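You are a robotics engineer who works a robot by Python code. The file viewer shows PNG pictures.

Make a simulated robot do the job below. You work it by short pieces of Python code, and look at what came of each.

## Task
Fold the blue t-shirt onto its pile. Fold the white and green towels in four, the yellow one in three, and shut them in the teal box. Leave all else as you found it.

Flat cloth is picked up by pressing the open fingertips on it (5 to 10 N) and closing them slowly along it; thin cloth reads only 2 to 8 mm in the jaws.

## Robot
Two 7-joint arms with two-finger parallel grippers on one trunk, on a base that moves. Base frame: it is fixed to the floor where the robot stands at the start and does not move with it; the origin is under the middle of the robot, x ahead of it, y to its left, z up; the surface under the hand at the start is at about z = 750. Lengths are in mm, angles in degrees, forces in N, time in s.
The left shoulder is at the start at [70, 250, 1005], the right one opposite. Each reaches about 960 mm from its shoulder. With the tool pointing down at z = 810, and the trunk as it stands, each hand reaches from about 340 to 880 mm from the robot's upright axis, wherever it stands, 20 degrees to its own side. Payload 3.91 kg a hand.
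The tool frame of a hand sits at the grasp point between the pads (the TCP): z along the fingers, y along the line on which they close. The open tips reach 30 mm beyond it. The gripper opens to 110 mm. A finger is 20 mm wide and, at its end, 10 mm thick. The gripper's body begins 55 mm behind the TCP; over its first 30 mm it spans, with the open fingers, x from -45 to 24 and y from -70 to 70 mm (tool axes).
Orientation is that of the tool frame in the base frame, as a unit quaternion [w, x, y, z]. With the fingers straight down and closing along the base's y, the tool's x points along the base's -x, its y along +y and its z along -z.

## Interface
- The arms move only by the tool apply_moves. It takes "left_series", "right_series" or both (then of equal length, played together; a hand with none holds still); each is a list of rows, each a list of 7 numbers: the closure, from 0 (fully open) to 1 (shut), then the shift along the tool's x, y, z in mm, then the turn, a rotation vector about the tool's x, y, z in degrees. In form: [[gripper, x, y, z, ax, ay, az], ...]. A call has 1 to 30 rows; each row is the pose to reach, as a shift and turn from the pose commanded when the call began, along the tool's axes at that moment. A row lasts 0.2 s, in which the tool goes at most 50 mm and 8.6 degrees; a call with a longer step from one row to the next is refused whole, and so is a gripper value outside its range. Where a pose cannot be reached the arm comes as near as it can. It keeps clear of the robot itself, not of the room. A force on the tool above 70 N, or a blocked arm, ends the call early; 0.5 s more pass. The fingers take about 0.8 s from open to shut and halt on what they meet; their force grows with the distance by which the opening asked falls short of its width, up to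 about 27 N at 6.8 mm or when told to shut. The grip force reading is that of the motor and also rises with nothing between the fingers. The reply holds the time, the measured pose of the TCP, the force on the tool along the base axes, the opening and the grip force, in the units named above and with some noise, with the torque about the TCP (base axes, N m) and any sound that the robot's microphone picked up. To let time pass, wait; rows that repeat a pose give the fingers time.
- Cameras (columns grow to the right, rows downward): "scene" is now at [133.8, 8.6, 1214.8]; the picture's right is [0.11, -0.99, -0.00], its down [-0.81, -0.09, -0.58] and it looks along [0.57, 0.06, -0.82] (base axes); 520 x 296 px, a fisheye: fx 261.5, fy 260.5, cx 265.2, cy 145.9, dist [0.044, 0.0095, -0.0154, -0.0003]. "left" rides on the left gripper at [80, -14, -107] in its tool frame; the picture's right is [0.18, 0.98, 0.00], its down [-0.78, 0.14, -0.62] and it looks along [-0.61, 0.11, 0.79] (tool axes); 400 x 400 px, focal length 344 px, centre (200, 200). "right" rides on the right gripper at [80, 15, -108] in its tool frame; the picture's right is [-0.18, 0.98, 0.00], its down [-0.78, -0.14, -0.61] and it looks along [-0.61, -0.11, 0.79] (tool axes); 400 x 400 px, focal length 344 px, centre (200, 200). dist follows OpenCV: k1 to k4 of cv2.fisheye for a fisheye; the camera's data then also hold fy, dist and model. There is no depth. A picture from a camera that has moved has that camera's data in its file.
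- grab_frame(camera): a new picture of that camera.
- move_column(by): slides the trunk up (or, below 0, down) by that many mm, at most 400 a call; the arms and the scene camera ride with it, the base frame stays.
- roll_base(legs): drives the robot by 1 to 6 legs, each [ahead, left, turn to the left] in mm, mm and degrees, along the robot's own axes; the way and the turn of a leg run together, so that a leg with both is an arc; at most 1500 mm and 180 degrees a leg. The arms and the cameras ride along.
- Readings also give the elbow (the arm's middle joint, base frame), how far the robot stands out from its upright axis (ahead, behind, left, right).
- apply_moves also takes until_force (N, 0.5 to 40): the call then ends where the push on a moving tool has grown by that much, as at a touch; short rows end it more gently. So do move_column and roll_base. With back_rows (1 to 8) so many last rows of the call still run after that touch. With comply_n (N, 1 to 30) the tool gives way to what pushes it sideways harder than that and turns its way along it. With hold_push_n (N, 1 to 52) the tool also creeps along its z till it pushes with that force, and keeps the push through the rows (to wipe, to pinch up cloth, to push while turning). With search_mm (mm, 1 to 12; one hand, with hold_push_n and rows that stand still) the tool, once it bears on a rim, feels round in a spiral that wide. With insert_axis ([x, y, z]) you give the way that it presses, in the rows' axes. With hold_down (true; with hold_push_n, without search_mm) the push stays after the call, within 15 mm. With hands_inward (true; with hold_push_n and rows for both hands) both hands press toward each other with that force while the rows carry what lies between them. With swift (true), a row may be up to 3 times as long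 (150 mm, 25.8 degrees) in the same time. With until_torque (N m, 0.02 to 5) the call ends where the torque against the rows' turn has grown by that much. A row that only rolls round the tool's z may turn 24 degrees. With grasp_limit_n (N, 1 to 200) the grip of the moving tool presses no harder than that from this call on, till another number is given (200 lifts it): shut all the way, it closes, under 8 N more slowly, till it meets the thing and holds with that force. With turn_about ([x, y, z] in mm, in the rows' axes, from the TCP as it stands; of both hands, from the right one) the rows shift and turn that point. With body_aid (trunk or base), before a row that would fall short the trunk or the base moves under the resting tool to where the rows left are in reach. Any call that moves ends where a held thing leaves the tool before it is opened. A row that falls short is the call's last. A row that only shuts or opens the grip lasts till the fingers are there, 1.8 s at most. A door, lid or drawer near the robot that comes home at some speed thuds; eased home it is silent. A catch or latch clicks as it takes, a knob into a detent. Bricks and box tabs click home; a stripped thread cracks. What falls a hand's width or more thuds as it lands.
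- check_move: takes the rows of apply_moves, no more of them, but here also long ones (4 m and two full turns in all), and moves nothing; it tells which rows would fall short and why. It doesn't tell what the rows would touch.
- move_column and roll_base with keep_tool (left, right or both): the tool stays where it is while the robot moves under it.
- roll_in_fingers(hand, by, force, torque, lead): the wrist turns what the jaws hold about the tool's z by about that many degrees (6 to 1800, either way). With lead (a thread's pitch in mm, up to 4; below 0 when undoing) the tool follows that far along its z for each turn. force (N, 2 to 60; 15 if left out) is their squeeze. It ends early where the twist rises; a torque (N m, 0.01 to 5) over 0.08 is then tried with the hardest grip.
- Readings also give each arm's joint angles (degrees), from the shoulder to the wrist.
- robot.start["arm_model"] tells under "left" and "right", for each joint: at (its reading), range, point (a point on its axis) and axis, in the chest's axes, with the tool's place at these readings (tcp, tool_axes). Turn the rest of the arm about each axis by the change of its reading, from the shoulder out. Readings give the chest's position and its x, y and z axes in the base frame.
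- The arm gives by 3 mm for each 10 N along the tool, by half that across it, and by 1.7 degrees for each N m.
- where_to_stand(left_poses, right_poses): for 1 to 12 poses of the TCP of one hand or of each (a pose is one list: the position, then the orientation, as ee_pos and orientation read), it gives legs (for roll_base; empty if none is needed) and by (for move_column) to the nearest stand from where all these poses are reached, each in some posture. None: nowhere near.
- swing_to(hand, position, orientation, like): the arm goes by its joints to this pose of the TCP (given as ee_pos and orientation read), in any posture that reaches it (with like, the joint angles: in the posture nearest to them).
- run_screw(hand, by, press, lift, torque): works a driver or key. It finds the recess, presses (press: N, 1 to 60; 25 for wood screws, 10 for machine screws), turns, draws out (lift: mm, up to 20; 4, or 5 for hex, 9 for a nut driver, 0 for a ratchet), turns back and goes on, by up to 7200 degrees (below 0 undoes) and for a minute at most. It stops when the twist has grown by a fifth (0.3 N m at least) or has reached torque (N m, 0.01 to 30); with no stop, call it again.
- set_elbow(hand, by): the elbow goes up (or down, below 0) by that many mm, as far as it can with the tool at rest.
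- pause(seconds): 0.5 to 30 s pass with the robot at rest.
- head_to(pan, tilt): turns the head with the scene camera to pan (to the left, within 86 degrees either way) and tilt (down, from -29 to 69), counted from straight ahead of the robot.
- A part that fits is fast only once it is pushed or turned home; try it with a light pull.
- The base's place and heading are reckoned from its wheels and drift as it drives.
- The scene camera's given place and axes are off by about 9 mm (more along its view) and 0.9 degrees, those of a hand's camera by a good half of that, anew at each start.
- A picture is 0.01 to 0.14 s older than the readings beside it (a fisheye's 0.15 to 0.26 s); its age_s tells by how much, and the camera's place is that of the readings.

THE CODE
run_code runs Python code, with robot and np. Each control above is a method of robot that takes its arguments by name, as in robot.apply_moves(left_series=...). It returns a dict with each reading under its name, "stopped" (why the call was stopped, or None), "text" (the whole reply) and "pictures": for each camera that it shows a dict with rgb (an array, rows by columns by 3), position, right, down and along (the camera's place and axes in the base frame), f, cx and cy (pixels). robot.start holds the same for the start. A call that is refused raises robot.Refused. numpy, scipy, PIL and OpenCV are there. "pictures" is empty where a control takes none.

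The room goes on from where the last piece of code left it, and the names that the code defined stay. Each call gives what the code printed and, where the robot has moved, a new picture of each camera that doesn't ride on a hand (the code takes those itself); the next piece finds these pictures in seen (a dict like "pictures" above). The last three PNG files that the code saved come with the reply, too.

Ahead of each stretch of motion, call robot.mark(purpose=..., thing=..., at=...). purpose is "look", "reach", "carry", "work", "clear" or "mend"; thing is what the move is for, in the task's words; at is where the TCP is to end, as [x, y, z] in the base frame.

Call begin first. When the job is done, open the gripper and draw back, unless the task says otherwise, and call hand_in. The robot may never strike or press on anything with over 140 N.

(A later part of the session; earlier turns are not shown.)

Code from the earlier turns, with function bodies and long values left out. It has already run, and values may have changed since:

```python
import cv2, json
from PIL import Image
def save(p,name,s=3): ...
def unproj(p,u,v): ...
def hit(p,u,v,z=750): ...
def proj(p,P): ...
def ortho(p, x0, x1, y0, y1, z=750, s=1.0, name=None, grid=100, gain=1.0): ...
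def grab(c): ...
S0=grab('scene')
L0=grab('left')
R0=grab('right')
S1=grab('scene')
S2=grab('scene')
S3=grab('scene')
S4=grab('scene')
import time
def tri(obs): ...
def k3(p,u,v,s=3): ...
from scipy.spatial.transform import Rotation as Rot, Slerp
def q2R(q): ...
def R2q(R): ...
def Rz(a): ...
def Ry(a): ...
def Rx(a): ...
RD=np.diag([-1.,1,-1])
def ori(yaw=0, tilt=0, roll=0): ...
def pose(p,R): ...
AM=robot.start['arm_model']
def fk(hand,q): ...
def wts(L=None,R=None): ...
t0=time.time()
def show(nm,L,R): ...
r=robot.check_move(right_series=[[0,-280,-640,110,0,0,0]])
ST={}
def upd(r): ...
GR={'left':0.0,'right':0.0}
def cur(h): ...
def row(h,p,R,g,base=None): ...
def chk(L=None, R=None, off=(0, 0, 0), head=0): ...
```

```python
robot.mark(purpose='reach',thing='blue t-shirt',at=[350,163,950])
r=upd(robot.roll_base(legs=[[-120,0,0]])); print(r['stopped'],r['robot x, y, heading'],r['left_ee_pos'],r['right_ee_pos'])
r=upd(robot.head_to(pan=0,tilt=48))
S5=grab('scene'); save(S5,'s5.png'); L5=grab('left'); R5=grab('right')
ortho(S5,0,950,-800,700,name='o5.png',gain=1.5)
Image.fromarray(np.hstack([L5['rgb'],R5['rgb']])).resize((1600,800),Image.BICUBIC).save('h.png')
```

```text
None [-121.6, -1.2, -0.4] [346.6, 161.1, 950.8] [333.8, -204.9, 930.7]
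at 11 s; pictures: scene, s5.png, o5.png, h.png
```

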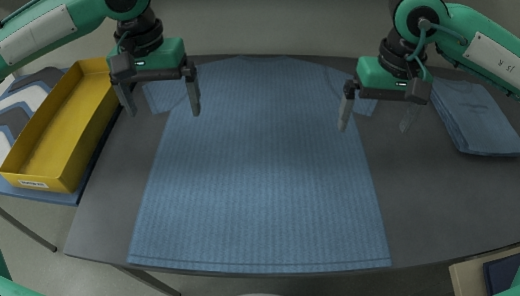

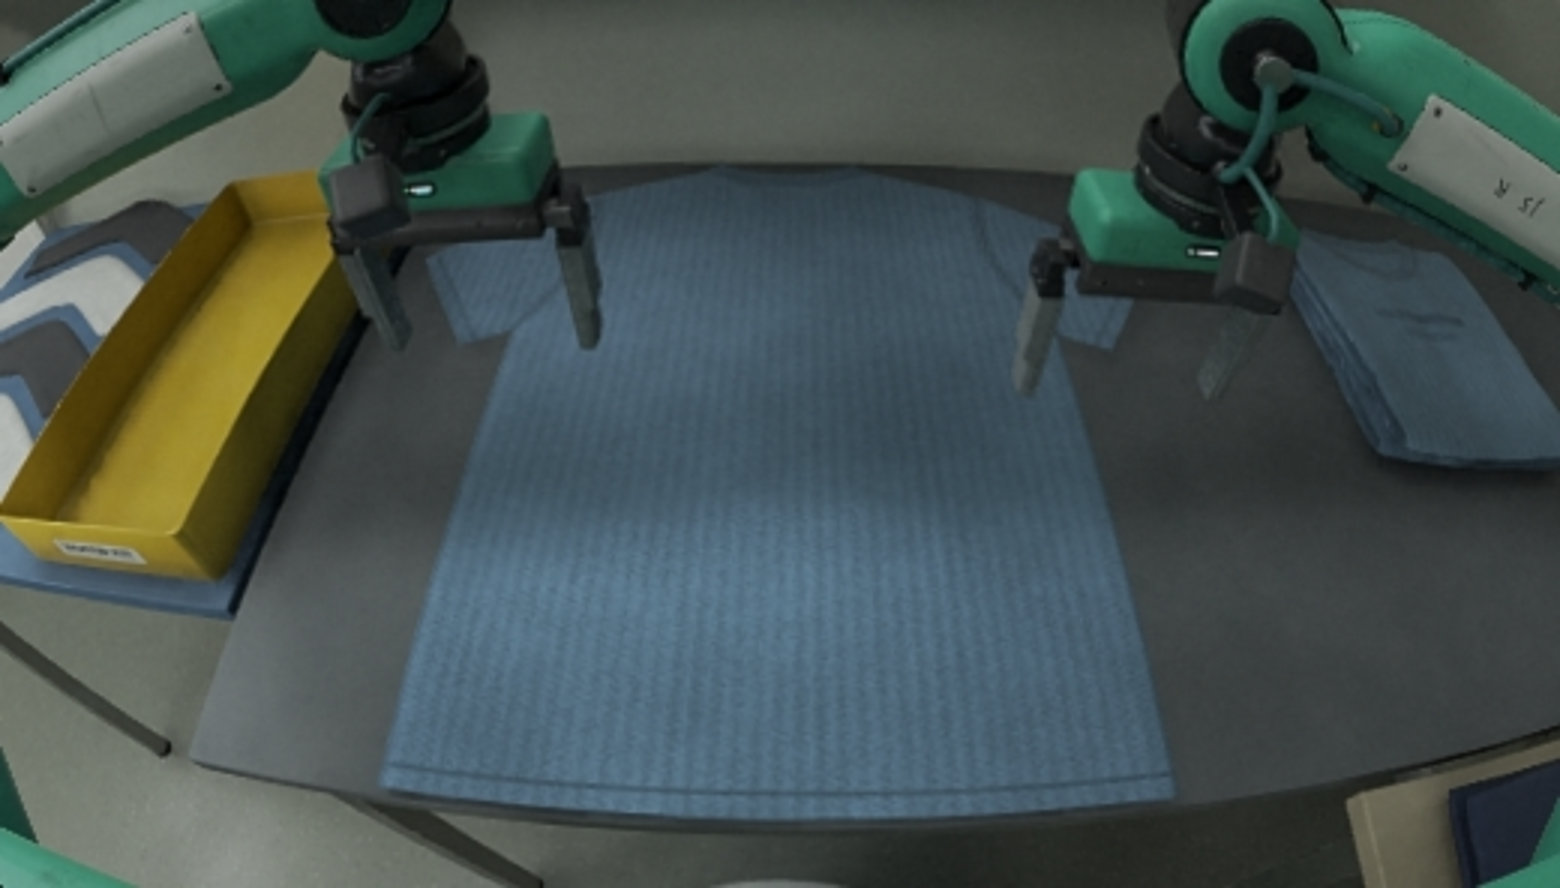

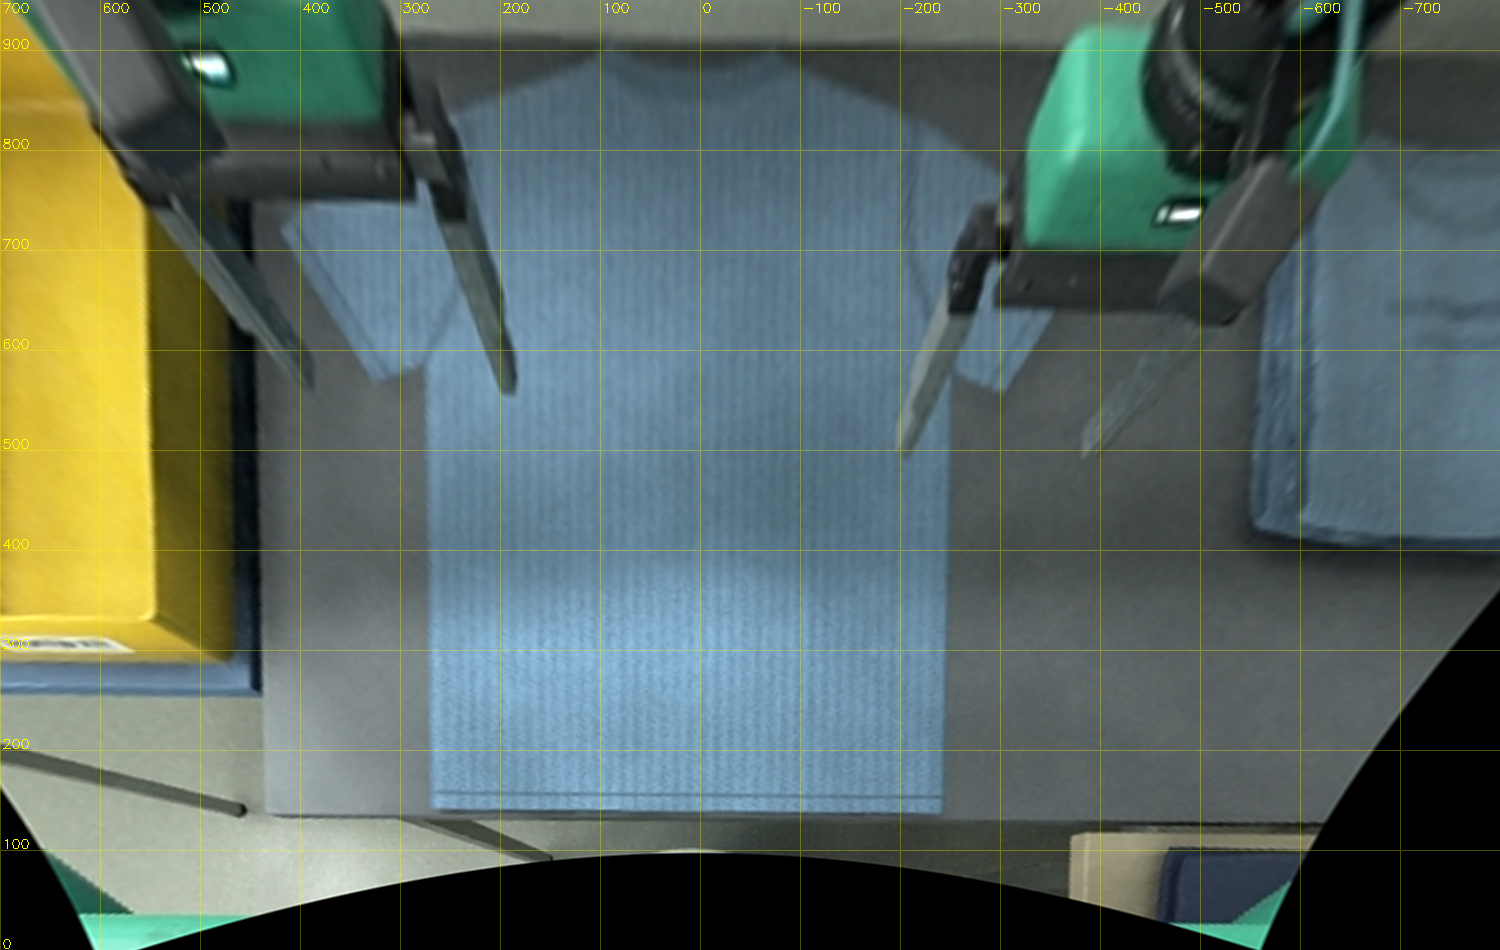

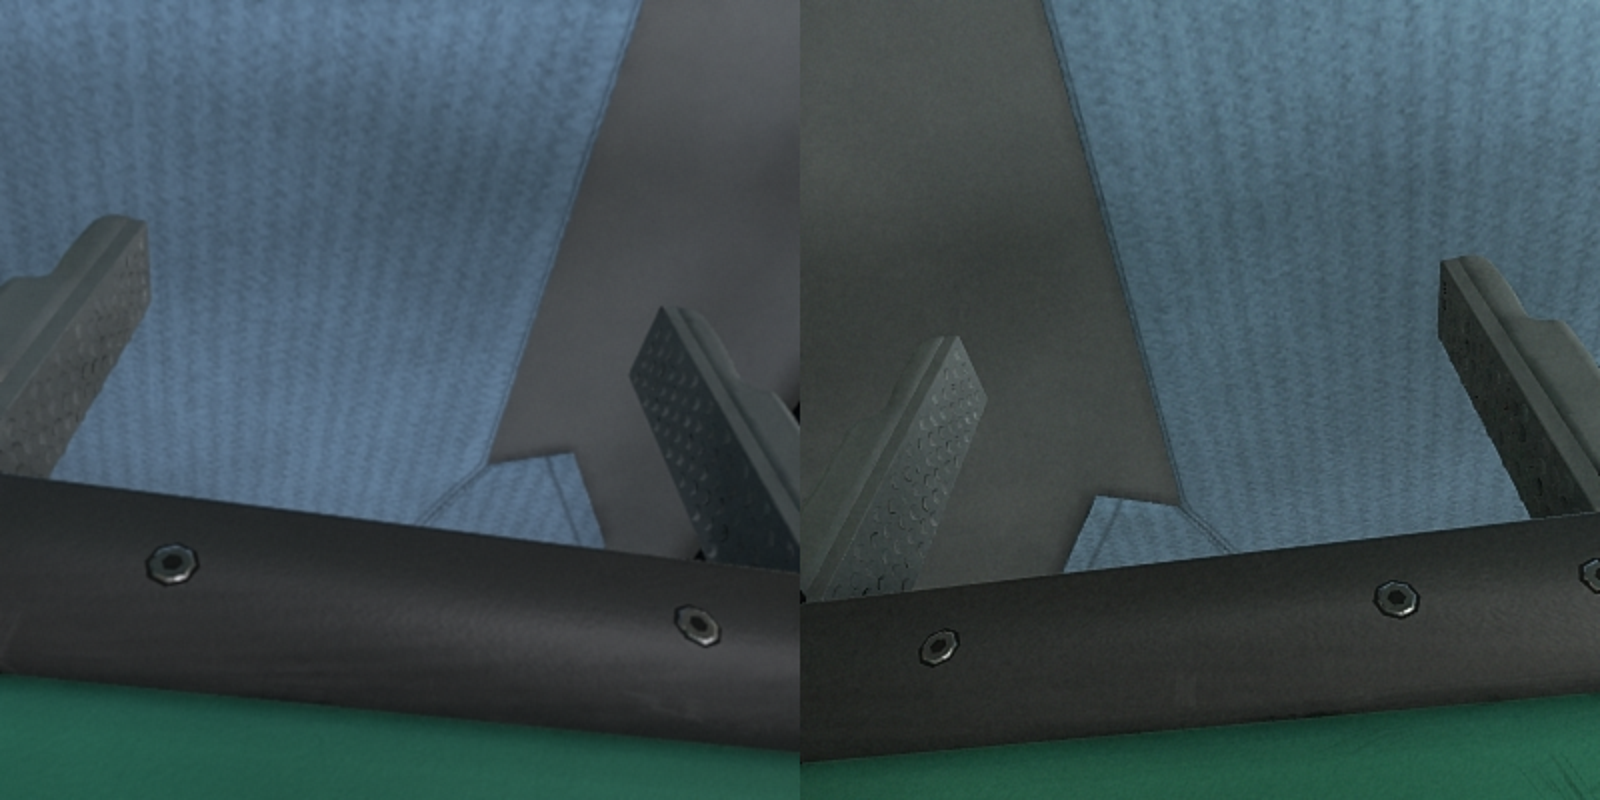

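```python
from scipy.optimize import least_squares
def corr(p,c,b=None):
    q=dict(p); R=np.stack([p['right'],p['down'],p['along']],1)
    pos=np.asarray(p['position'])+R@c[:3]; R2=R@Rot.from_rotvec(np.radians(c[3:6])).as_matrix()
    if b is not None:
        M=Rz(b[2]); pos=M@pos+np.array([b[0],b[1],0]); R2=M@R2
    q['position']=pos; q['right'],q['down'],q['along']=R2.T
    return q
V={'S0':(S0,'scene',0,3),'S1':(S1,'scene',0,3),'S2':(S2,'scene',0,3),'S3':(S3,'scene',0,3),'S4':(S4,'scene',0,3),'S5':(S5,'scene',1,3),
   'L0':(L0,'left',0,2),'L5':(L5,'left',1,2),'R0':(R0,'right',0,2),'R5':(R5,'right',1,2)}
OB={
'pitL':(True,{'S0':(547,305),'S5':(513,330),'L0':(549,286),'L5':(489,464)}),
'slLlow':(True,{'S0':(487,315),'S5':(458,344),'L0':(655,267),'L5':(572,453)}),
'slLtop':(True,{'S5':(427,260),'S4':(1378,763)}),
'pitR':(True,{'S0':(1163,367),'S1':(466,560),'S5':(1057,336),'R0':(330,334),'R5':(383,505)}),
'slRlow':(True,{'S0':(1221,388),'S1':(518,537),'S5':(1113,349),'R0':(226,317),'R5':(297,496)}),
'slRtop':(True,{'S0':(1267,286),'R0':(165,524),'S2':(120,847)}),
'colL':(True,{'S0':(795,118),'S5':(717,167),'S3':(707,735)}),
'colR':(True,{'S0':(945,130),'S5':(860,167),'S3':(862,737)}),
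'hemL':(True,{'S5':(382,785)}),'hemR':(True,{'S5':(1176,796)}),'tabL':(True,{'S5':(191,758)}),
'trayNR':(False,{'S0':(163,538),'S5':(180,535)}),
'trayFL':(False,{'S0':(257,108),'S5':(231,184),'S4':(1285,520),'S3':(183,671)}),
'blue':(False,{'S0':(231,612),'S5':(233,611),'S4':(935,862)}),
'shjT':(False,{'S3':(122,395),'S4':(1457,268)}),'shjB':(False,{'S3':(122,425),'S4':(1450,295)}),
'labT':(False,{'S3':(1155,398),'S1':(188,32)}),'labB':(False,{'S3':(1153,430),'S1':(195,63)}),
'pileNL':(False,{'S1':(828,410),'S2':(432,762),'S5':(1408,445)}),
'tabR':(False,{'S1':(1217,305),'S2':(793,530)}),
}
st0=robot.start; st1=dict(ST)
def tip(st,h,y): return np.array(st[h+'_ee_pos'])+q2R(st[h+'_orientation'])@np.array([0,y,29.])
FT=[('S0','left',tip(st0,'left',60),(476,212)),('S0','left',tip(st0,'left',-60),(671,219)),('S0','right',tip(st0,'right',60),(1106,305)),('S0','right',tip(st0,'right',-60),(1291,332)),
('S1','right',tip(st0,'right',60),(343,585)),('S1','right',tip(st0,'right',-60),(492,468)),
('S5','left',tip(st1,'left',60),(399,347)),('S5','left',tip(st1,'left',-60),(589,346)),('S5','right',tip(st1,'right',60),(1024,392)),('S5','right',tip(st1,'right',-60),(1210,396)),
('S4','left',tip(st0,'left',60),(1437,840))]
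for h,p in(('left',L0),('right',R0)):
    for y in(-55,55):
        for x in(10,-10): print(h,x,y,proj(p,np.array(st0[h+'_ee_pos'])+q2R(st0[h+'_orientation'])@np.array([x,y,30.]))*2)
names=list(OB)
def px(v,uv): s=V[v][3]; return (np.array(uv)+.5)/s-.5
X0=[]
for n in names:
    fl,o=OB[n]
    if fl: v=list(o)[0]; X0+=list(hit(V[v][0],*px(v,o[v])))
    else: X0+=list(tri([(V[v][0],*px(v,o[v])) for v in o])[0])
def unpack(x): return {'scene':x[0:6],'left':x[6:12],'right':x[12:18]},x[18:21],x[21],{'left':x[22:25],'right':x[25:28]},x[28:].reshape(-1,3)
def res(x):
    C,b,zt,to,X=unpack(x); r=[]
    cam={}
    for v in V:
        cam[v]=corr(V[v][0],C[V[v][1]],b if V[v][2] else None)
        if V[v][1]!='scene': cam[v]['position']=cam[v]['position']+to[V[v][1]]
    for n,P in zip(names,X):
        fl,o=OB[n]
        for v in o: r+=list((proj(cam[v],P)-px(v,o[v]))/0.8)
        if fl: r.append((P[2]-zt)/0.5)
    for v,h,P,uv in FT: r+=list((proj(corr(V[v][0],C['scene']),P+to[h])-px(v,uv))/1.2)
    r+=list(C['scene']/[5,5,8,.6,.6,.6])+list(C['left']/[3,3,4,.35,.35,.35])+list(C['right']/[3,3,4,.35,.35,.35])+list(b/[3,3,.4])+[(zt-752)/8]+list(to['left']/2.5)+list(to['right']/2.5)
    return np.array(r)
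x0=np.r_[np.zeros(21),752,np.zeros(6),X0]
sol=least_squares(res,x0,loss='soft_l1'); C,b,zt,to,X=unpack(sol.x)
print(C,b,zt,to,np.sqrt(np.mean(sol.fun**2)))
for n,P in zip(names,X): print(n,P.round())
print(np.round(sol.fun,1))
```

```text
left 10 -55 [154.83 227.59]
left -10 -55 [158.   308.11]
left 10 55 [643.55 308.01]
left -10 55 [611.8  377.04]
right 10 -55 [157.16 311.12]
right -10 -55 [188.87 380.35]
right 10 55 [648.36 230.82]
right -10 55 [644.85 311.45]
{'scene': array([ 9.08,  0.43, 11.5 , -1.46,  0.44, -0.42]), 'left': array([-4.23,  3.45,  3.17, -0.31, -0.19, -0.06]), 'right': array([ 1.16, -0.76, -0.41, -0.  ,  0.09,  0.03])} [-0.24 -0.48  0.23] 753.9976779831366 {'left': array([-0.64,  1.91, -1.17]), 'right': array([-3.67, -0.07, -0.93])} 0.5606059076681245
pitL [547. 246. 754.]
slLlow [528. 294. 754.]
slLtop [664. 377. 754.]
pitR [ 544. -253.  754.]
slRlow [ 527. -300.  754.]
slRtop [ 660. -385.  754.]
colL [832.  77. 754.]
colR [833. -85. 754.]
hemL [132. 242. 754.]
hemR [ 131. -249.  754.]
tabL [126. 399. 754.]
trayNR [269. 432. 817.]
trayFL [792. 700. 802.]
blue [251. 422. 737.]
shjT [ 550.  414. 1190.]
shjB [ 539.  407. 1173.]
labT [ 552. -203. 1188.]
labB [ 545. -201. 1172.]
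pileNL [ 382. -540.  797.]
tabR [  117. -1093.   744.]
[-0.4 -0.1 -0.4 -0.  -0.1 -0.2 -0.2  0.2 -0.1 -0.2  1.1  0.6  0.1 -0.6  0.4  0.9 -0.2  0.2 -0.1 -0.4 -0.2  0.2 -0.   0.3 -0.3 -1.3 -0.2  0.7 -0.   0.5 -0.9
 -0.6  0.6 -0.1 -0.5  0.7 -0.1 -0.8 -0.8  0.6 -0.2  0.3  0.  -0.1  0.1  0.6  0.6  0.3  0.1 -0.1 -0.3 -0.  -0.4  0.   0.7 -0.2 -0.2  0.1 -0.   2.8  0.7 -0.8
  0.  -0.5 -0.6  0.   0.   0.   0.  -0.   0.   0.   0.  -0.   0.   0.9  0.3 -1.  -0.4 -0.4  0.4  0.1  0.2  0.3 -0.1  0.2 -0.2 -0.4  0.6  0.3  0.4  1.5 -0.4
  0.1  0.2  0.  -0.2 -0.  -0.1 -0.   0.1  0.  -0.  -0.   0.1  0.  -0.  -0.   0.  -0.5  0.4  0.7 -0.1  0.2 -0.4 -0.1 -0.1  0.1  0.1  0.5 -0.2  0.  -0.   0.1
  0.1 -0.6  0.  -0.4 -0.1  0.5  0.   0.2  0.   0.2 -0.7  0.3 -0.4 -0.4 -0.5  0.2  0.1  1.8  0.1  1.4 -2.4  0.7 -0.7 -1.4  1.1  0.8 -0.9 -0.6 -0.2  0.4 -0.3
 -0.1 -0.   0.3  0.1 -0.1 -0.2  0.6  0.2 -0.3  0.8 -0.5 -1.5 -0.  -0.4]
at 11 s; pictures: none, as the robot has not moved
```

```python
HT=[('L0','left',1,-1,(148,221)),('L0','left',-1,-1,(151,299)),('L0','left',1,1,(664,306)),('L0','left',-1,1,(630,374)),
('R0','right',1,-1,(160,336)),('R0','right',-1,-1,(188,398)),('R0','right',1,1,(641,262)),('R0','right',-1,1,(640,335))]
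def res2(x):
    r=list(res(x[:-3])); C,b,zt,to,X=unpack(x[:-3]); g=x[-3:]
    for v,h,sx,sy,uv in HT:
        P=np.array(st0[h+'_ee_pos'])+q2R(st0[h+'_orientation'])@np.array([sx*g[0],sy*g[1],g[2]])
        r+=list((proj(corr(V[v][0],C[h]),P)-px(v,uv))/1.0)
    r+=list((g-[10,55,30])/[1,1,1.5])
    return np.array(r)
sol=least_squares(res2,np.r_[sol.x,10,55,30],loss='soft_l1'); C,b,zt,to,X=unpack(sol.x[:-3])
print(C,b,zt,to,sol.x[-3:],np.sqrt(np.mean(sol.fun**2)))
for n,P in zip(names,X): print(n,P.round())
print(np.round(sol.fun[-60:],1))
CAL={k:v.copy() for k,v in C.items()}
def G(c):
    return corr(grab(c),CAL[c])
ortho(corr(S5,CAL['scene']),0,950,-900,600,z=754,name='o5.png',gain=1.5)
ortho(corr(S1,CAL['scene']),200,900,-1000,-400,z=797,s=1.5,name='o1.png',gain=1.8,grid=50)
```

```text
{'scene': array([ 9.19, -1.07, 11.41, -1.66,  0.37, -0.45]), 'left': array([-0.4 , -0.31,  7.21, -0.64, -0.36, -0.15]), 'right': array([-0.11, -4.27, -3.36, -0.16,  0.29, -0.23])} [ 0.62 -0.17  0.16] 755.0811926618327 {'left': array([-0.67,  1.69, -0.76]), 'right': array([-1.88,  0.27, -1.78])} [ 9.28 54.73 27.83] 0.6091199976802352
pitL [544. 247. 755.]
slLlow [526. 293. 755.]
slLtop [662. 376. 755.]
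pitR [ 542. -252.  755.]
slRlow [ 525. -299.  755.]
slRtop [ 658. -383.  755.]
colL [828.  77. 755.]
colR [829. -84. 755.]
hemL [133. 242. 755.]
hemR [ 131. -249.  755.]
tabL [126. 399. 755.]
trayNR [267. 428. 822.]
trayFL [786. 695. 804.]
blue [249. 418. 742.]
shjT [ 551.  415. 1190.]
shjB [ 539.  408. 1173.]
labT [ 554. -203. 1188.]
labB [ 546. -201. 1172.]
pileNL [ 380. -536.  799.]
tabR [  118. -1087.   745.]
[-0.2  0.3 -0.   0.5 -0.2  0.5 -0.8  0.1 -0.7 -0.7 -0.7  0.2  0.2  1.8 -0.2  1.4 -2.8  0.6 -0.8 -0.1 -0.1  1.8 -1.8 -1.  -0.4 -0.  -1.4 -0.8 -0.4  0.8 -0.7
  0.2 -0.1  0.4  0.4 -0.3  0.7 -0.3 -0.8  0.1 -0.7 -0.2 -0.4  0.4  0.4 -0.3 -0.   0.4 -0.2 -0.3  0.1  0.1  0.2  0.5 -0.1 -0.6 -0.6 -0.7 -0.3 -1.4]
at 11 s; pictures: o5.png, o1.png
```

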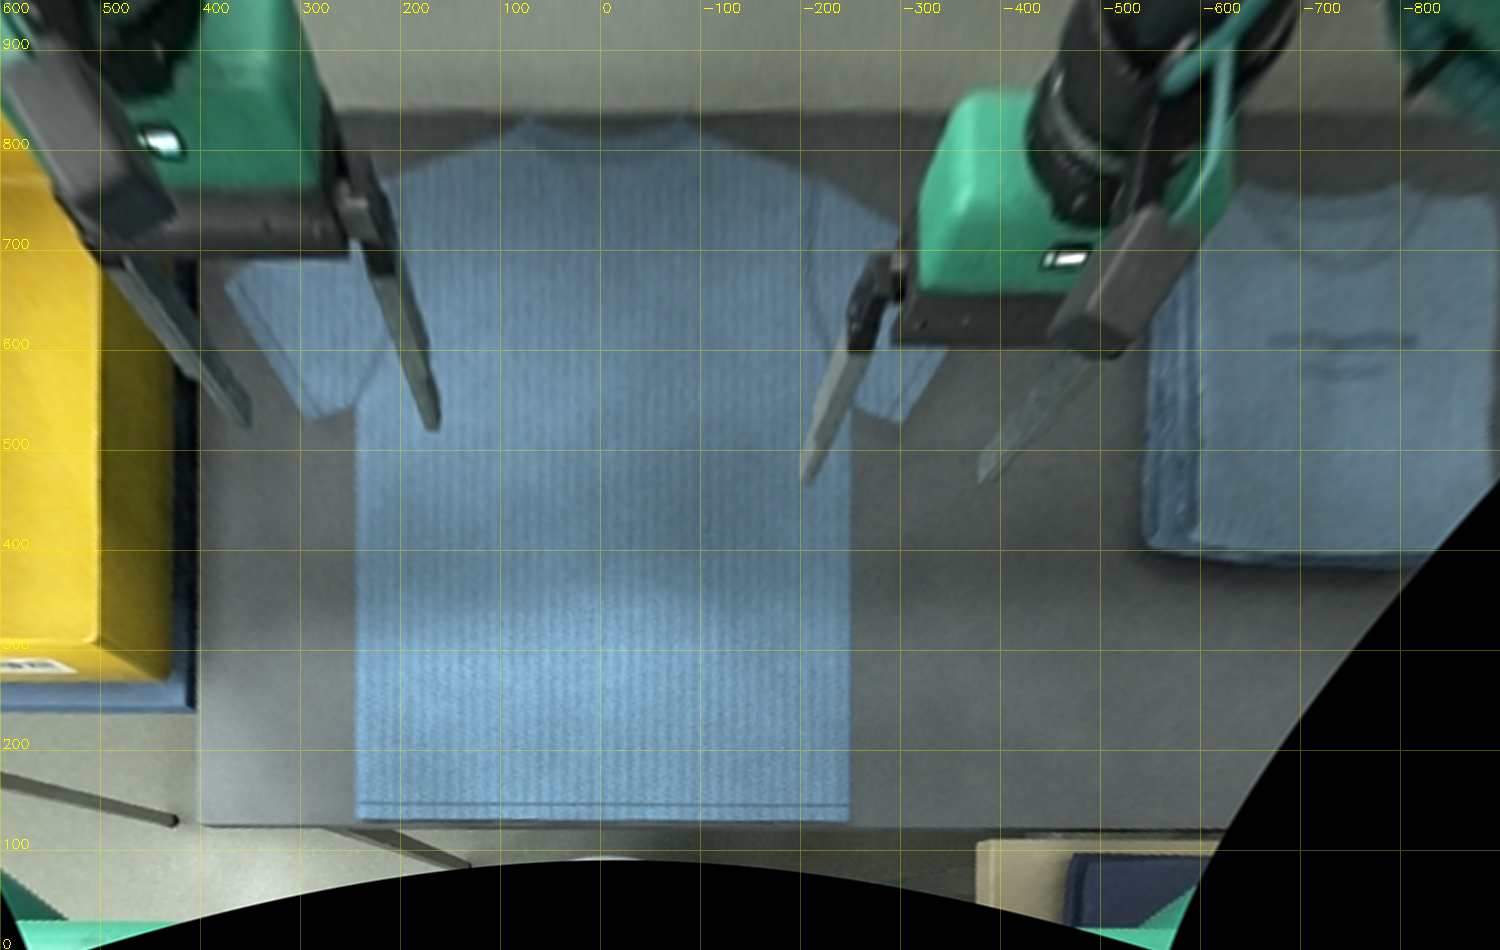

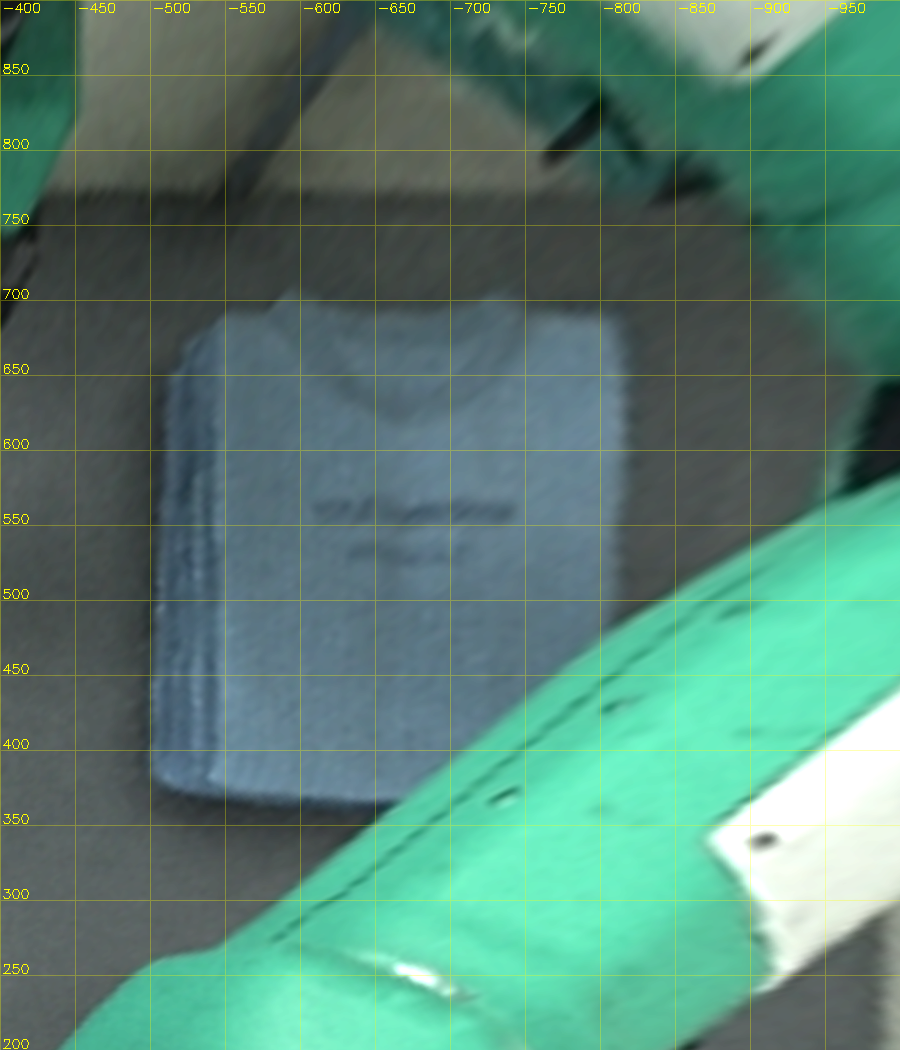

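```python
from scipy.interpolate import PchipInterpolator, CubicSpline
def gw(w): return float(np.clip(1-w/110.,0,1))
def plan(L=None,R=None,step=42,astep=7.5,ease=True,minrows=1,start=None):
    """L,R: lists of (p,R,g) waypoints (same length if both). returns dict hand-> list of (p,R,g) per row"""
    W={}
    for h,w in(('left',L),('right',R)):
        if w:
            p0,R0=cur(h); s0=(p0,R0,GR[h])
            if start and h in start: s0=start[h]
            ww=[s0]
            for e in w:
                ww.append((np.array(e[0],float),e[1] if len(e)>1 and e[1] is not None else ww[-1][1],e[2] if len(e)>2 and e[2] is not None else ww[-1][2]))
            W[h]=ww
    n=len(next(iter(W.values())))
    seg=np.zeros(n-1)
    for ww in W.values():
        assert len(ww)==n
        for i in range(n-1):
            seg[i]=max(seg[i],np.linalg.norm(ww[i+1][0]-ww[i][0])/step,np.degrees(Rot.from_matrix(ww[i][1].T@ww[i+1][1]).magnitude())/astep,abs(ww[i+1][2]-ww[i][2])/0.3,0.05)
    T=np.r_[0,np.cumsum(seg)]
    F={h:(PchipInterpolator(T,np.array([w[0] for w in ww])),Slerp(T,Rot.from_matrix([w[1] for w in ww])),[w[2] for w in ww]) for h,ww in W.items()}
    N=max(minrows,int(np.ceil(T[-1]+(1 if ease else 0))))
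    while True:
        v=np.ones(N)
        if ease and N>=4: v[0]=0.55; v[-1]=0.4; v[-2]=0.8
        t=np.minimum(np.cumsum(v)/v.sum()*T[-1],T[-1])
        out={}; ok=True
        for h,(fp,fr,g) in F.items():
            P=fp(np.r_[0,t]); Q=fr(np.r_[0,t])
            if np.linalg.norm(np.diff(P,axis=0),axis=1).max()>min(49,step*1.25) or np.degrees((Q[:-1].inv()*Q[1:]).magnitude()).max()>8.4: ok=False
            out[h]=[(P[i+1],Q[i+1].as_matrix(),float(np.interp(t[i],T,g))) for i in range(N)]
        if ok: return out
        N+=1
def brief(r):
    s='t=%.1f stop=%s'%(r['time'],r['stopped'])
    for h in('left','right'):
        s+='\n %s p=%s F=%s w=%s gf=%s q=%s elb=%s'%(h,r[h+'_ee_pos'],r[h+'_ft_force'],r[h+'_grip_width'],r[h+'_grasp_force'],[round(a) for a in r[h+'_joint angles']],[round(a) for a in r[h+'_elbow']])
    ex=[l for l in r['text'].split('\n') if l.split(':')[0] not in r or l.startswith('sound')]
    ex+=['%s: %s'%(k,r[k]) for k in r if k not in robot.start]
    print(s+'\n chest %s base %s'%(r['chest position'],r['robot x, y, heading'])+('\n '+' | '.join(ex) if ex else ''))
def play(out,quiet=False,**kw):
    N=len(next(iter(out.values()))); k=int(np.ceil(N/30)); cuts=np.linspace(0,N,k+1).round().astype(int)
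    for a,b_ in zip(cuts[:-1],cuts[1:]):
        args={h+'_series':[row(h,*e) for e in o[a:b_]] for h,o in out.items()}
        r=upd(robot.apply_moves(**args,**kw))
        for h,o in out.items():
            if not r['stopped']: GR[h]=o[b_-1][2]
        if r['stopped']: break
    if not quiet: brief(r)
    return r
def check(out,off=(0,0,0),head=0):
    N=len(next(iter(out.values()))); idx=np.unique(np.linspace(0,N-1,min(N,30)).round().astype(int))
    return chk([out['left'][i] for i in idx] if 'left' in out else None,[out['right'][i] for i in idx] if 'right' in out else None,off,head)
def go(L=None,R=None,step=42,astep=7.5,ease=True,minrows=1,force=False,**kw):
    out=plan(L,R,step,astep,ease,minrows); c=check(out)
    if 'every row' not in c and not force: raise RuntimeError(c)
    return play(out,**kw)
ZT=752.
def TP(x,y,zt,R,g=None):
    # waypoint from the place of the finger tips
    return (np.array([x,y,zt])-R[:,2]*29,R,g)
for off in ((0,0,0),(0,0,60),(0,0,120),(-40,0,0),(-40,0,60)):
    L=[TP(642,342,800,ori(20,10)),TP(642,342,752,ori(20,10)),TP(642,270,850,ori(10,15)),TP(642,133,880,ori(0,25)),TP(642,-53,768,ori(-15,35))]
    R=[TP(152,217,800,ori()),TP(152,217,752,ori()),TP(152,190,795,ori()),TP(152,133,810,ori()),TP(152,72,768,ori())]
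    print(off,chk(L,R,off))
```

```text
(0, 0, 0) every row is in reach
(0, 0, 60) every row is in reach
(0, 0, 120) every row is in reach
(-40, 0, 0) every row is in reach
(-40, 0, 60) every row is in reach
at 11 s; pictures: scene
```

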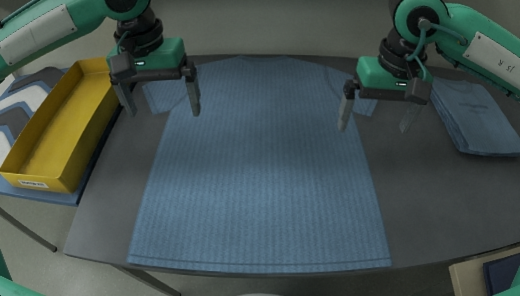

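```python
def hands(name='h.png',marks=None):
    global HL,HR
    HL=G('left'); HR=G('right'); ims=[]
    for p in(HL,HR):
        im=np.array(Image.fromarray(p['rgb']).resize((800,800),Image.BICUBIC))
        for P in (marks or []):
            u=(proj(p,P)+.5)*2-.5
            if np.all(np.abs(u)<3000): cv2.circle(im,(int(u[0]),int(u[1])),4,(255,0,0),1)
        ims.append(im)
    Image.fromarray(np.hstack(ims)).save(name)
def scene(name='s.png',gain=1.3):
    global SC
    SC=G('scene'); save({'rgb':np.clip(SC['rgb']*float(gain),0,255)},name); return SC
robot.mark(purpose='reach',thing='blue t-shirt',at=[637,340,830])
g=gw(40)
r=go([TP(470,285,850,ori(10,5),g*.6),TP(642,342,795,ori(20,10),g)],[TP(255,30,850,ori(),g*.6),TP(153,215,795,ori(),g)])
hands(marks=[[662,376,755],[526,293,755],[133,242,755],[642,342,755],[153,215,755]]); scene()
```

```text
t=14.5 stop=None
 left p=[636.0, 339.8, 825.7] F=[-0.3, -0.2, -0.3] w=38.9 gf=0.1 q=[94, 40, -95, 69, 85, -82, 50] elb=[269, 489, 1023]
 right p=[151.5, 214.7, 824.7] F=[0.0, 0.0, -0.1] w=38.9 gf=0.0 q=[97, -17, -92, 104, -84, 84, -59] elb=[320, -113, 1053]
 chest [-118.6, 1.3, 1004.4] base [-121.4, -1.2, -0.4]
 left joints allow a turn about the tool's z of: [220.0, -120.0] | right joints allow a turn about the tool's z of: [230.0, -110.0]
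at 15 s; pictures: scene, h.png, s.png
```

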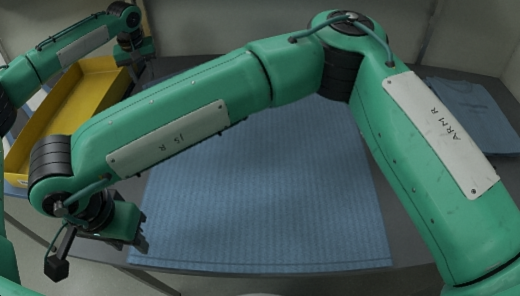

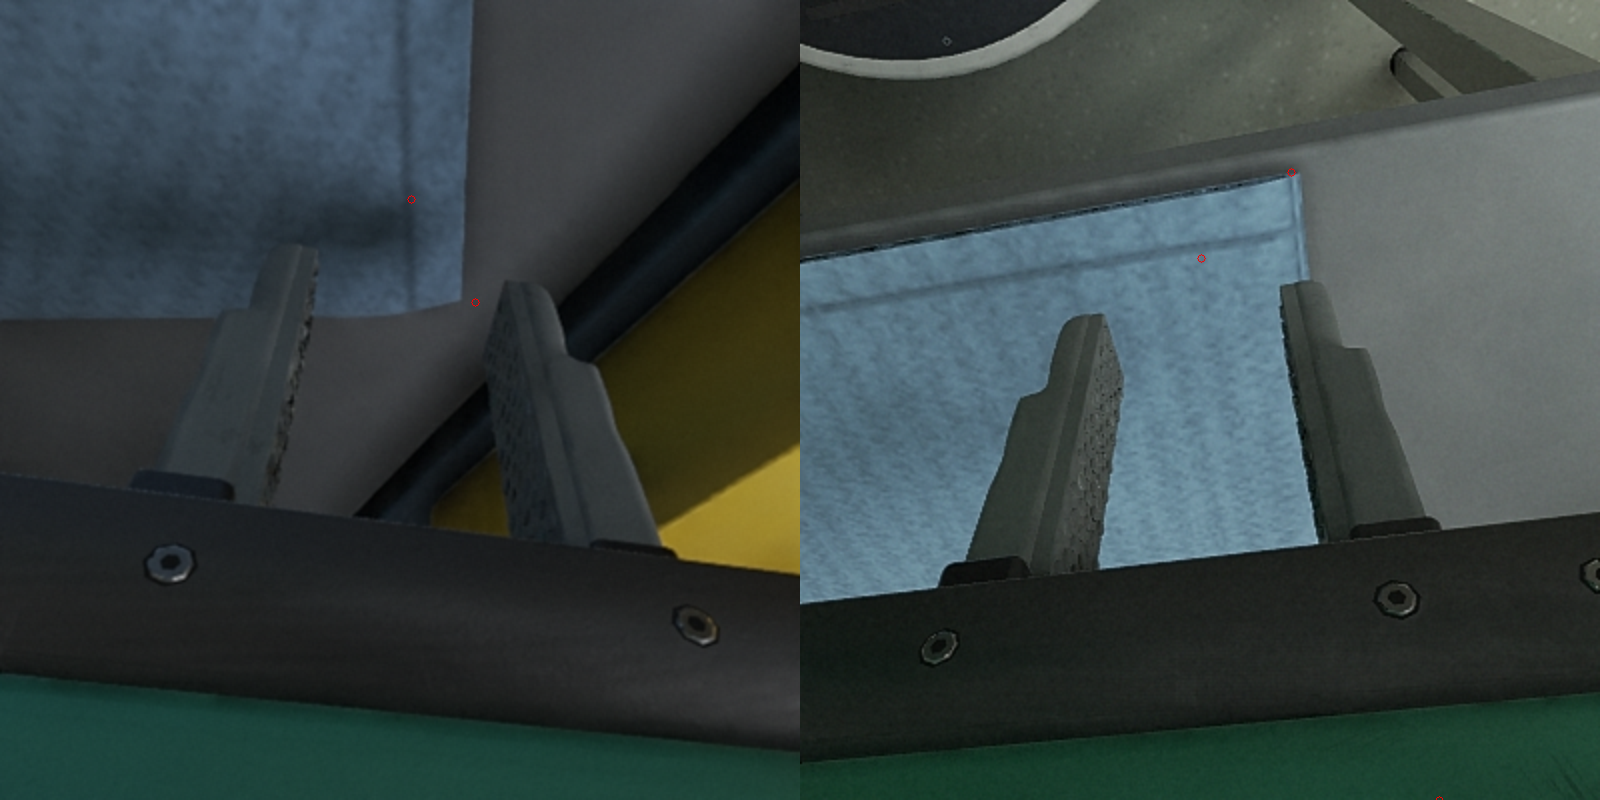

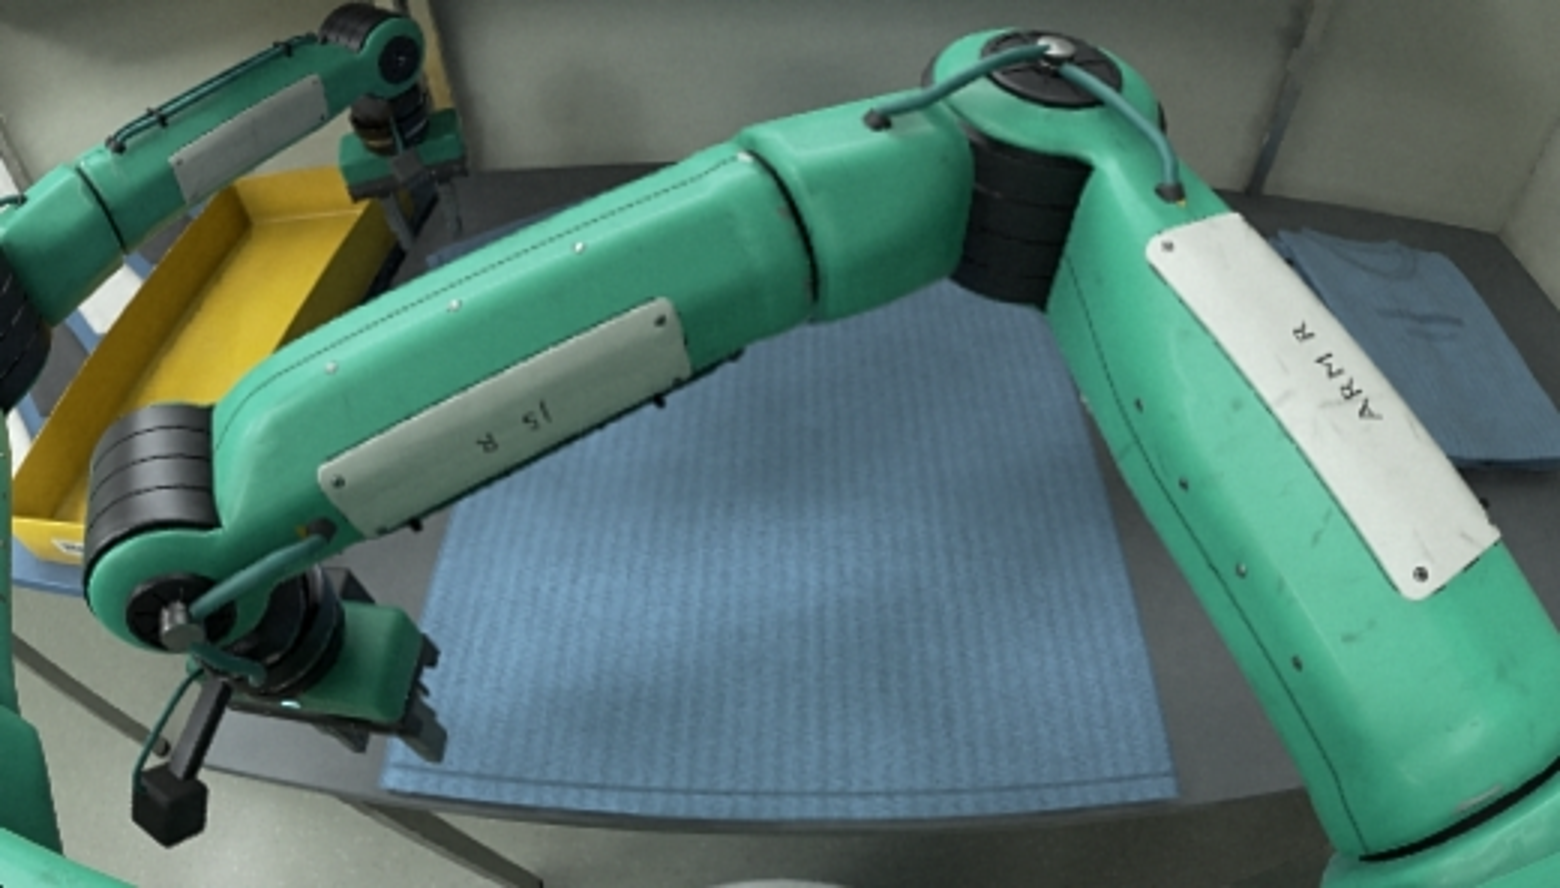

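```python
def still(hs,gs,**kw):
    args={h+'_series':[[float(g),0,0,0,0,0,0] for g in gs] for h in hs}
    r=upd(robot.apply_moves(**args,**kw))
    for h in hs: GR[h]=gs[-1]
    return r
robot.mark(purpose='reach',thing='blue t-shirt',at=[637,332,782])
r=go([TP(642,334,762,ori(20,10))],[TP(152,217,762,ori())],step=20,quiet=True)
r=still(['left','right'],[g]*5,hold_push_n=7); brief(r); print(r['text'])
```

```text
t=17.0 stop=None
 left p=[638.3, 332.4, 786.4] F=[-0.3, -0.1, 6.1] w=38.9 gf=0.4 q=[90, 39, -94, 68, 84, -79, 50] elb=[273, 484, 1002]
 right p=[151.8, 217.3, 783.2] F=[-0.9, -0.3, 9.2] w=38.9 gf=0.1 q=[95, -18, -97, 103, -88, 81, -59] elb=[320, -107, 1032]
 chest [-119.9, 0.7, 1004.5] base [-121.4, -1.2, -0.4]
 left_mean force: [-1.12, -0.22, 3.87] | right_mean force: [-0.22, 0.1, 1.68] | left joints allow a turn about the tool's z of: [220.0, -120.0] | right joints allow a turn about the tool's z of: [230.0, -110.0]
time: 17.0
left_ee_pos: [638.3, 332.4, 786.4]
left_orientation: [0.084, -0.174, 0.981, 0.011]
left_ft_force: [-0.3, -0.1, 6.1]
left_mean force: [-1.12, -0.22, 3.87]
left_torque: [0.06, 0.02, 0.01]
left_grip_width: 38.9
left_grasp_force: 0.4
left_joint angles: [89.8, 38.9, -94.3, 68.0, 84.1, -79.2, 50.2]
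left_elbow: [273.1, 484.0, 1002.1]
right_ee_pos: [151.8, 217.3, 783.2]
right_orientation: [0.003, -0.003, 1.0, 0.0]
right_ft_force: [-0.9, -0.3, 9.2]
right_mean force: [-0.22, 0.1, 1.68]
right_torque: [-0.22, 0.03, -0.01]
right_grip_width: 38.9
right_grasp_force: 0.1
right_joint angles: [94.6, -18.3, -96.9, 103.4, -88.1, 81.1, -59.2]
right_elbow: [320.1, -107.1, 1032.0]
left joints allow a turn about the tool's z of: [220.0, -120.0]
right joints allow a turn about the tool's z of: [230.0, -110.0]
trunk travel left (down, up): [-440.0, 500.0]
robot x, y, heading: [-121.4, -1.2, -0.4]
stands out: [800.0, 290.0, 560.0, 320.0]
chest position: [-119.9, 0.7, 1004.5]
chest axes: [[1.0, -0.0031, -0.003], [0.0031, 1.0, -0.0014], [0.003, 0.0014, 1.0]]
head pan, tilt: [0.0, 48.0]
at 17 s; pictures: scene
```

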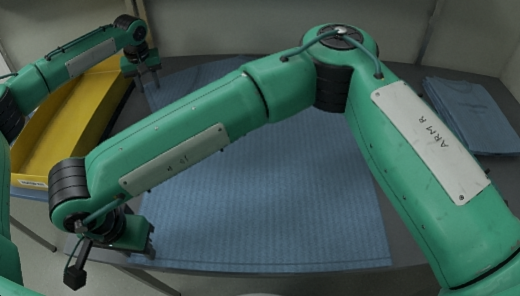

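```python
robot.mark(purpose='work',thing='blue t-shirt',at=[638,332,786])
r=still(['left','right'],list(np.linspace(g,1,8)[1:])+[1,1],hold_push_n=7); brief(r)
hands()
```

```text
t=23.9 stop=None
 left p=[638.5, 332.1, 786.1] F=[-0.1, -0.1, 6.5] w=5.0 gf=2.9 q=[90, 39, -94, 68, 84, -79, 50] elb=[273, 484, 1001]
 right p=[152.5, 217.3, 783.2] F=[0.6, -0.1, 6.9] w=4.3 gf=27.5 q=[94, -18, -97, 103, -88, 81, -59] elb=[320, -108, 1032]
 chest [-119.7, 0.7, 1004.3] base [-121.4, -1.2, -0.4]
 left_mean force: [-0.31, -0.16, 6.99] | right_mean force: [0.44, -0.35, 6.83] | left joints allow a turn about the tool's z of: [220.0, -120.0] | right joints allow a turn about the tool's z of: [230.0, -110.0]
at 24 s; pictures: scene, h.png
```

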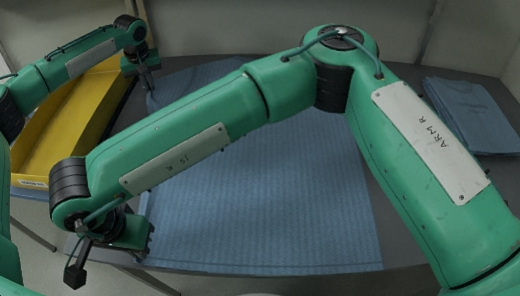

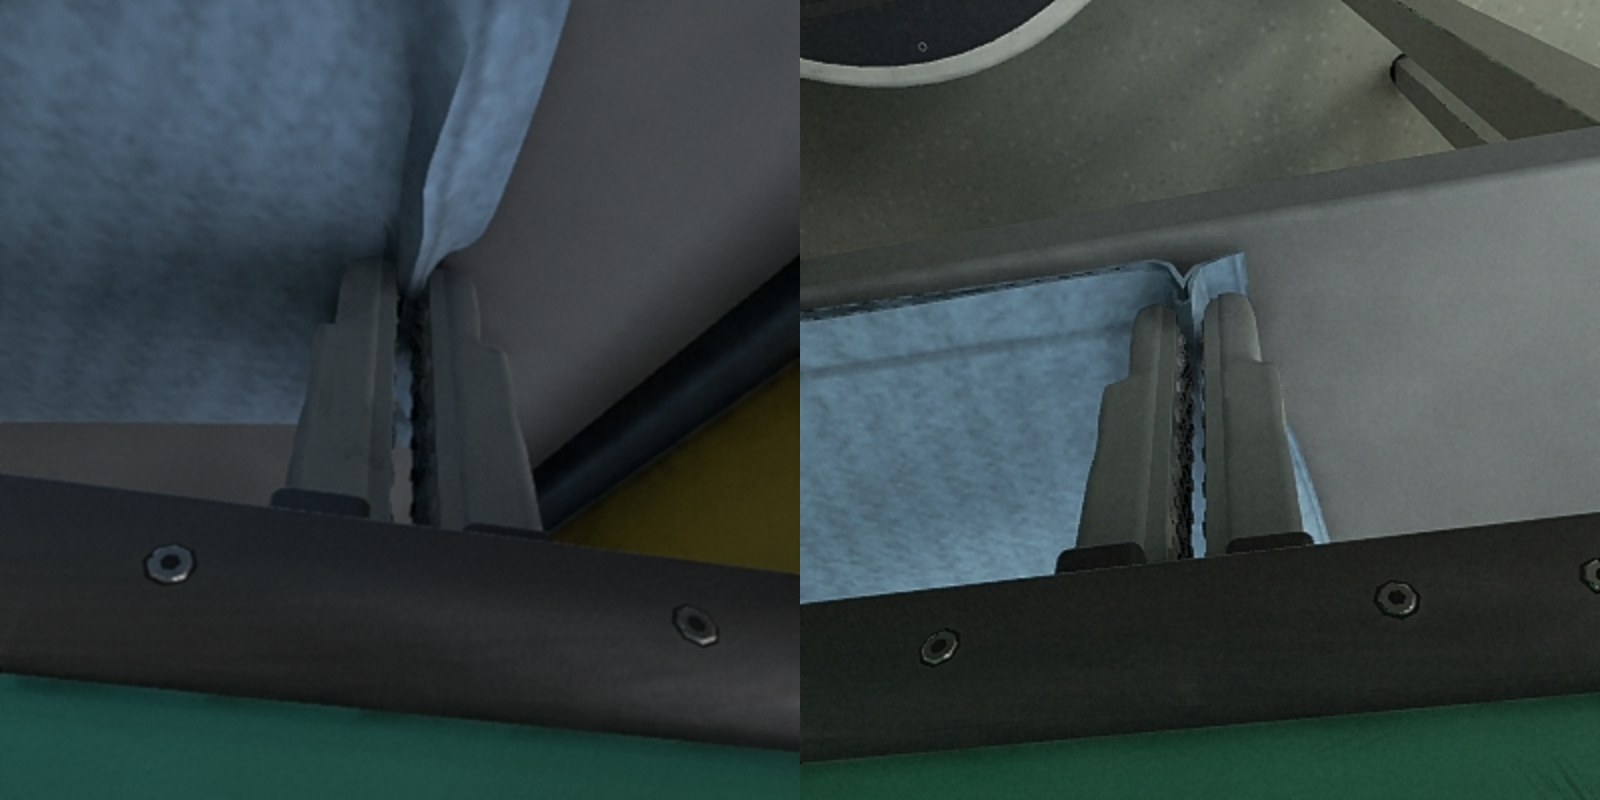

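```python
scene(); ortho(SC,50,900,-500,500,z=755,name='o.png',gain=1.5,grid=50,s=1.2)
r=robot.grab_frame(camera='left'); print(r['text'],r.keys())
```

```text
taken dict_keys(['stopped', 'text', 'taken', 'pictures'])
at 24 s; pictures: s.png, o.png
```

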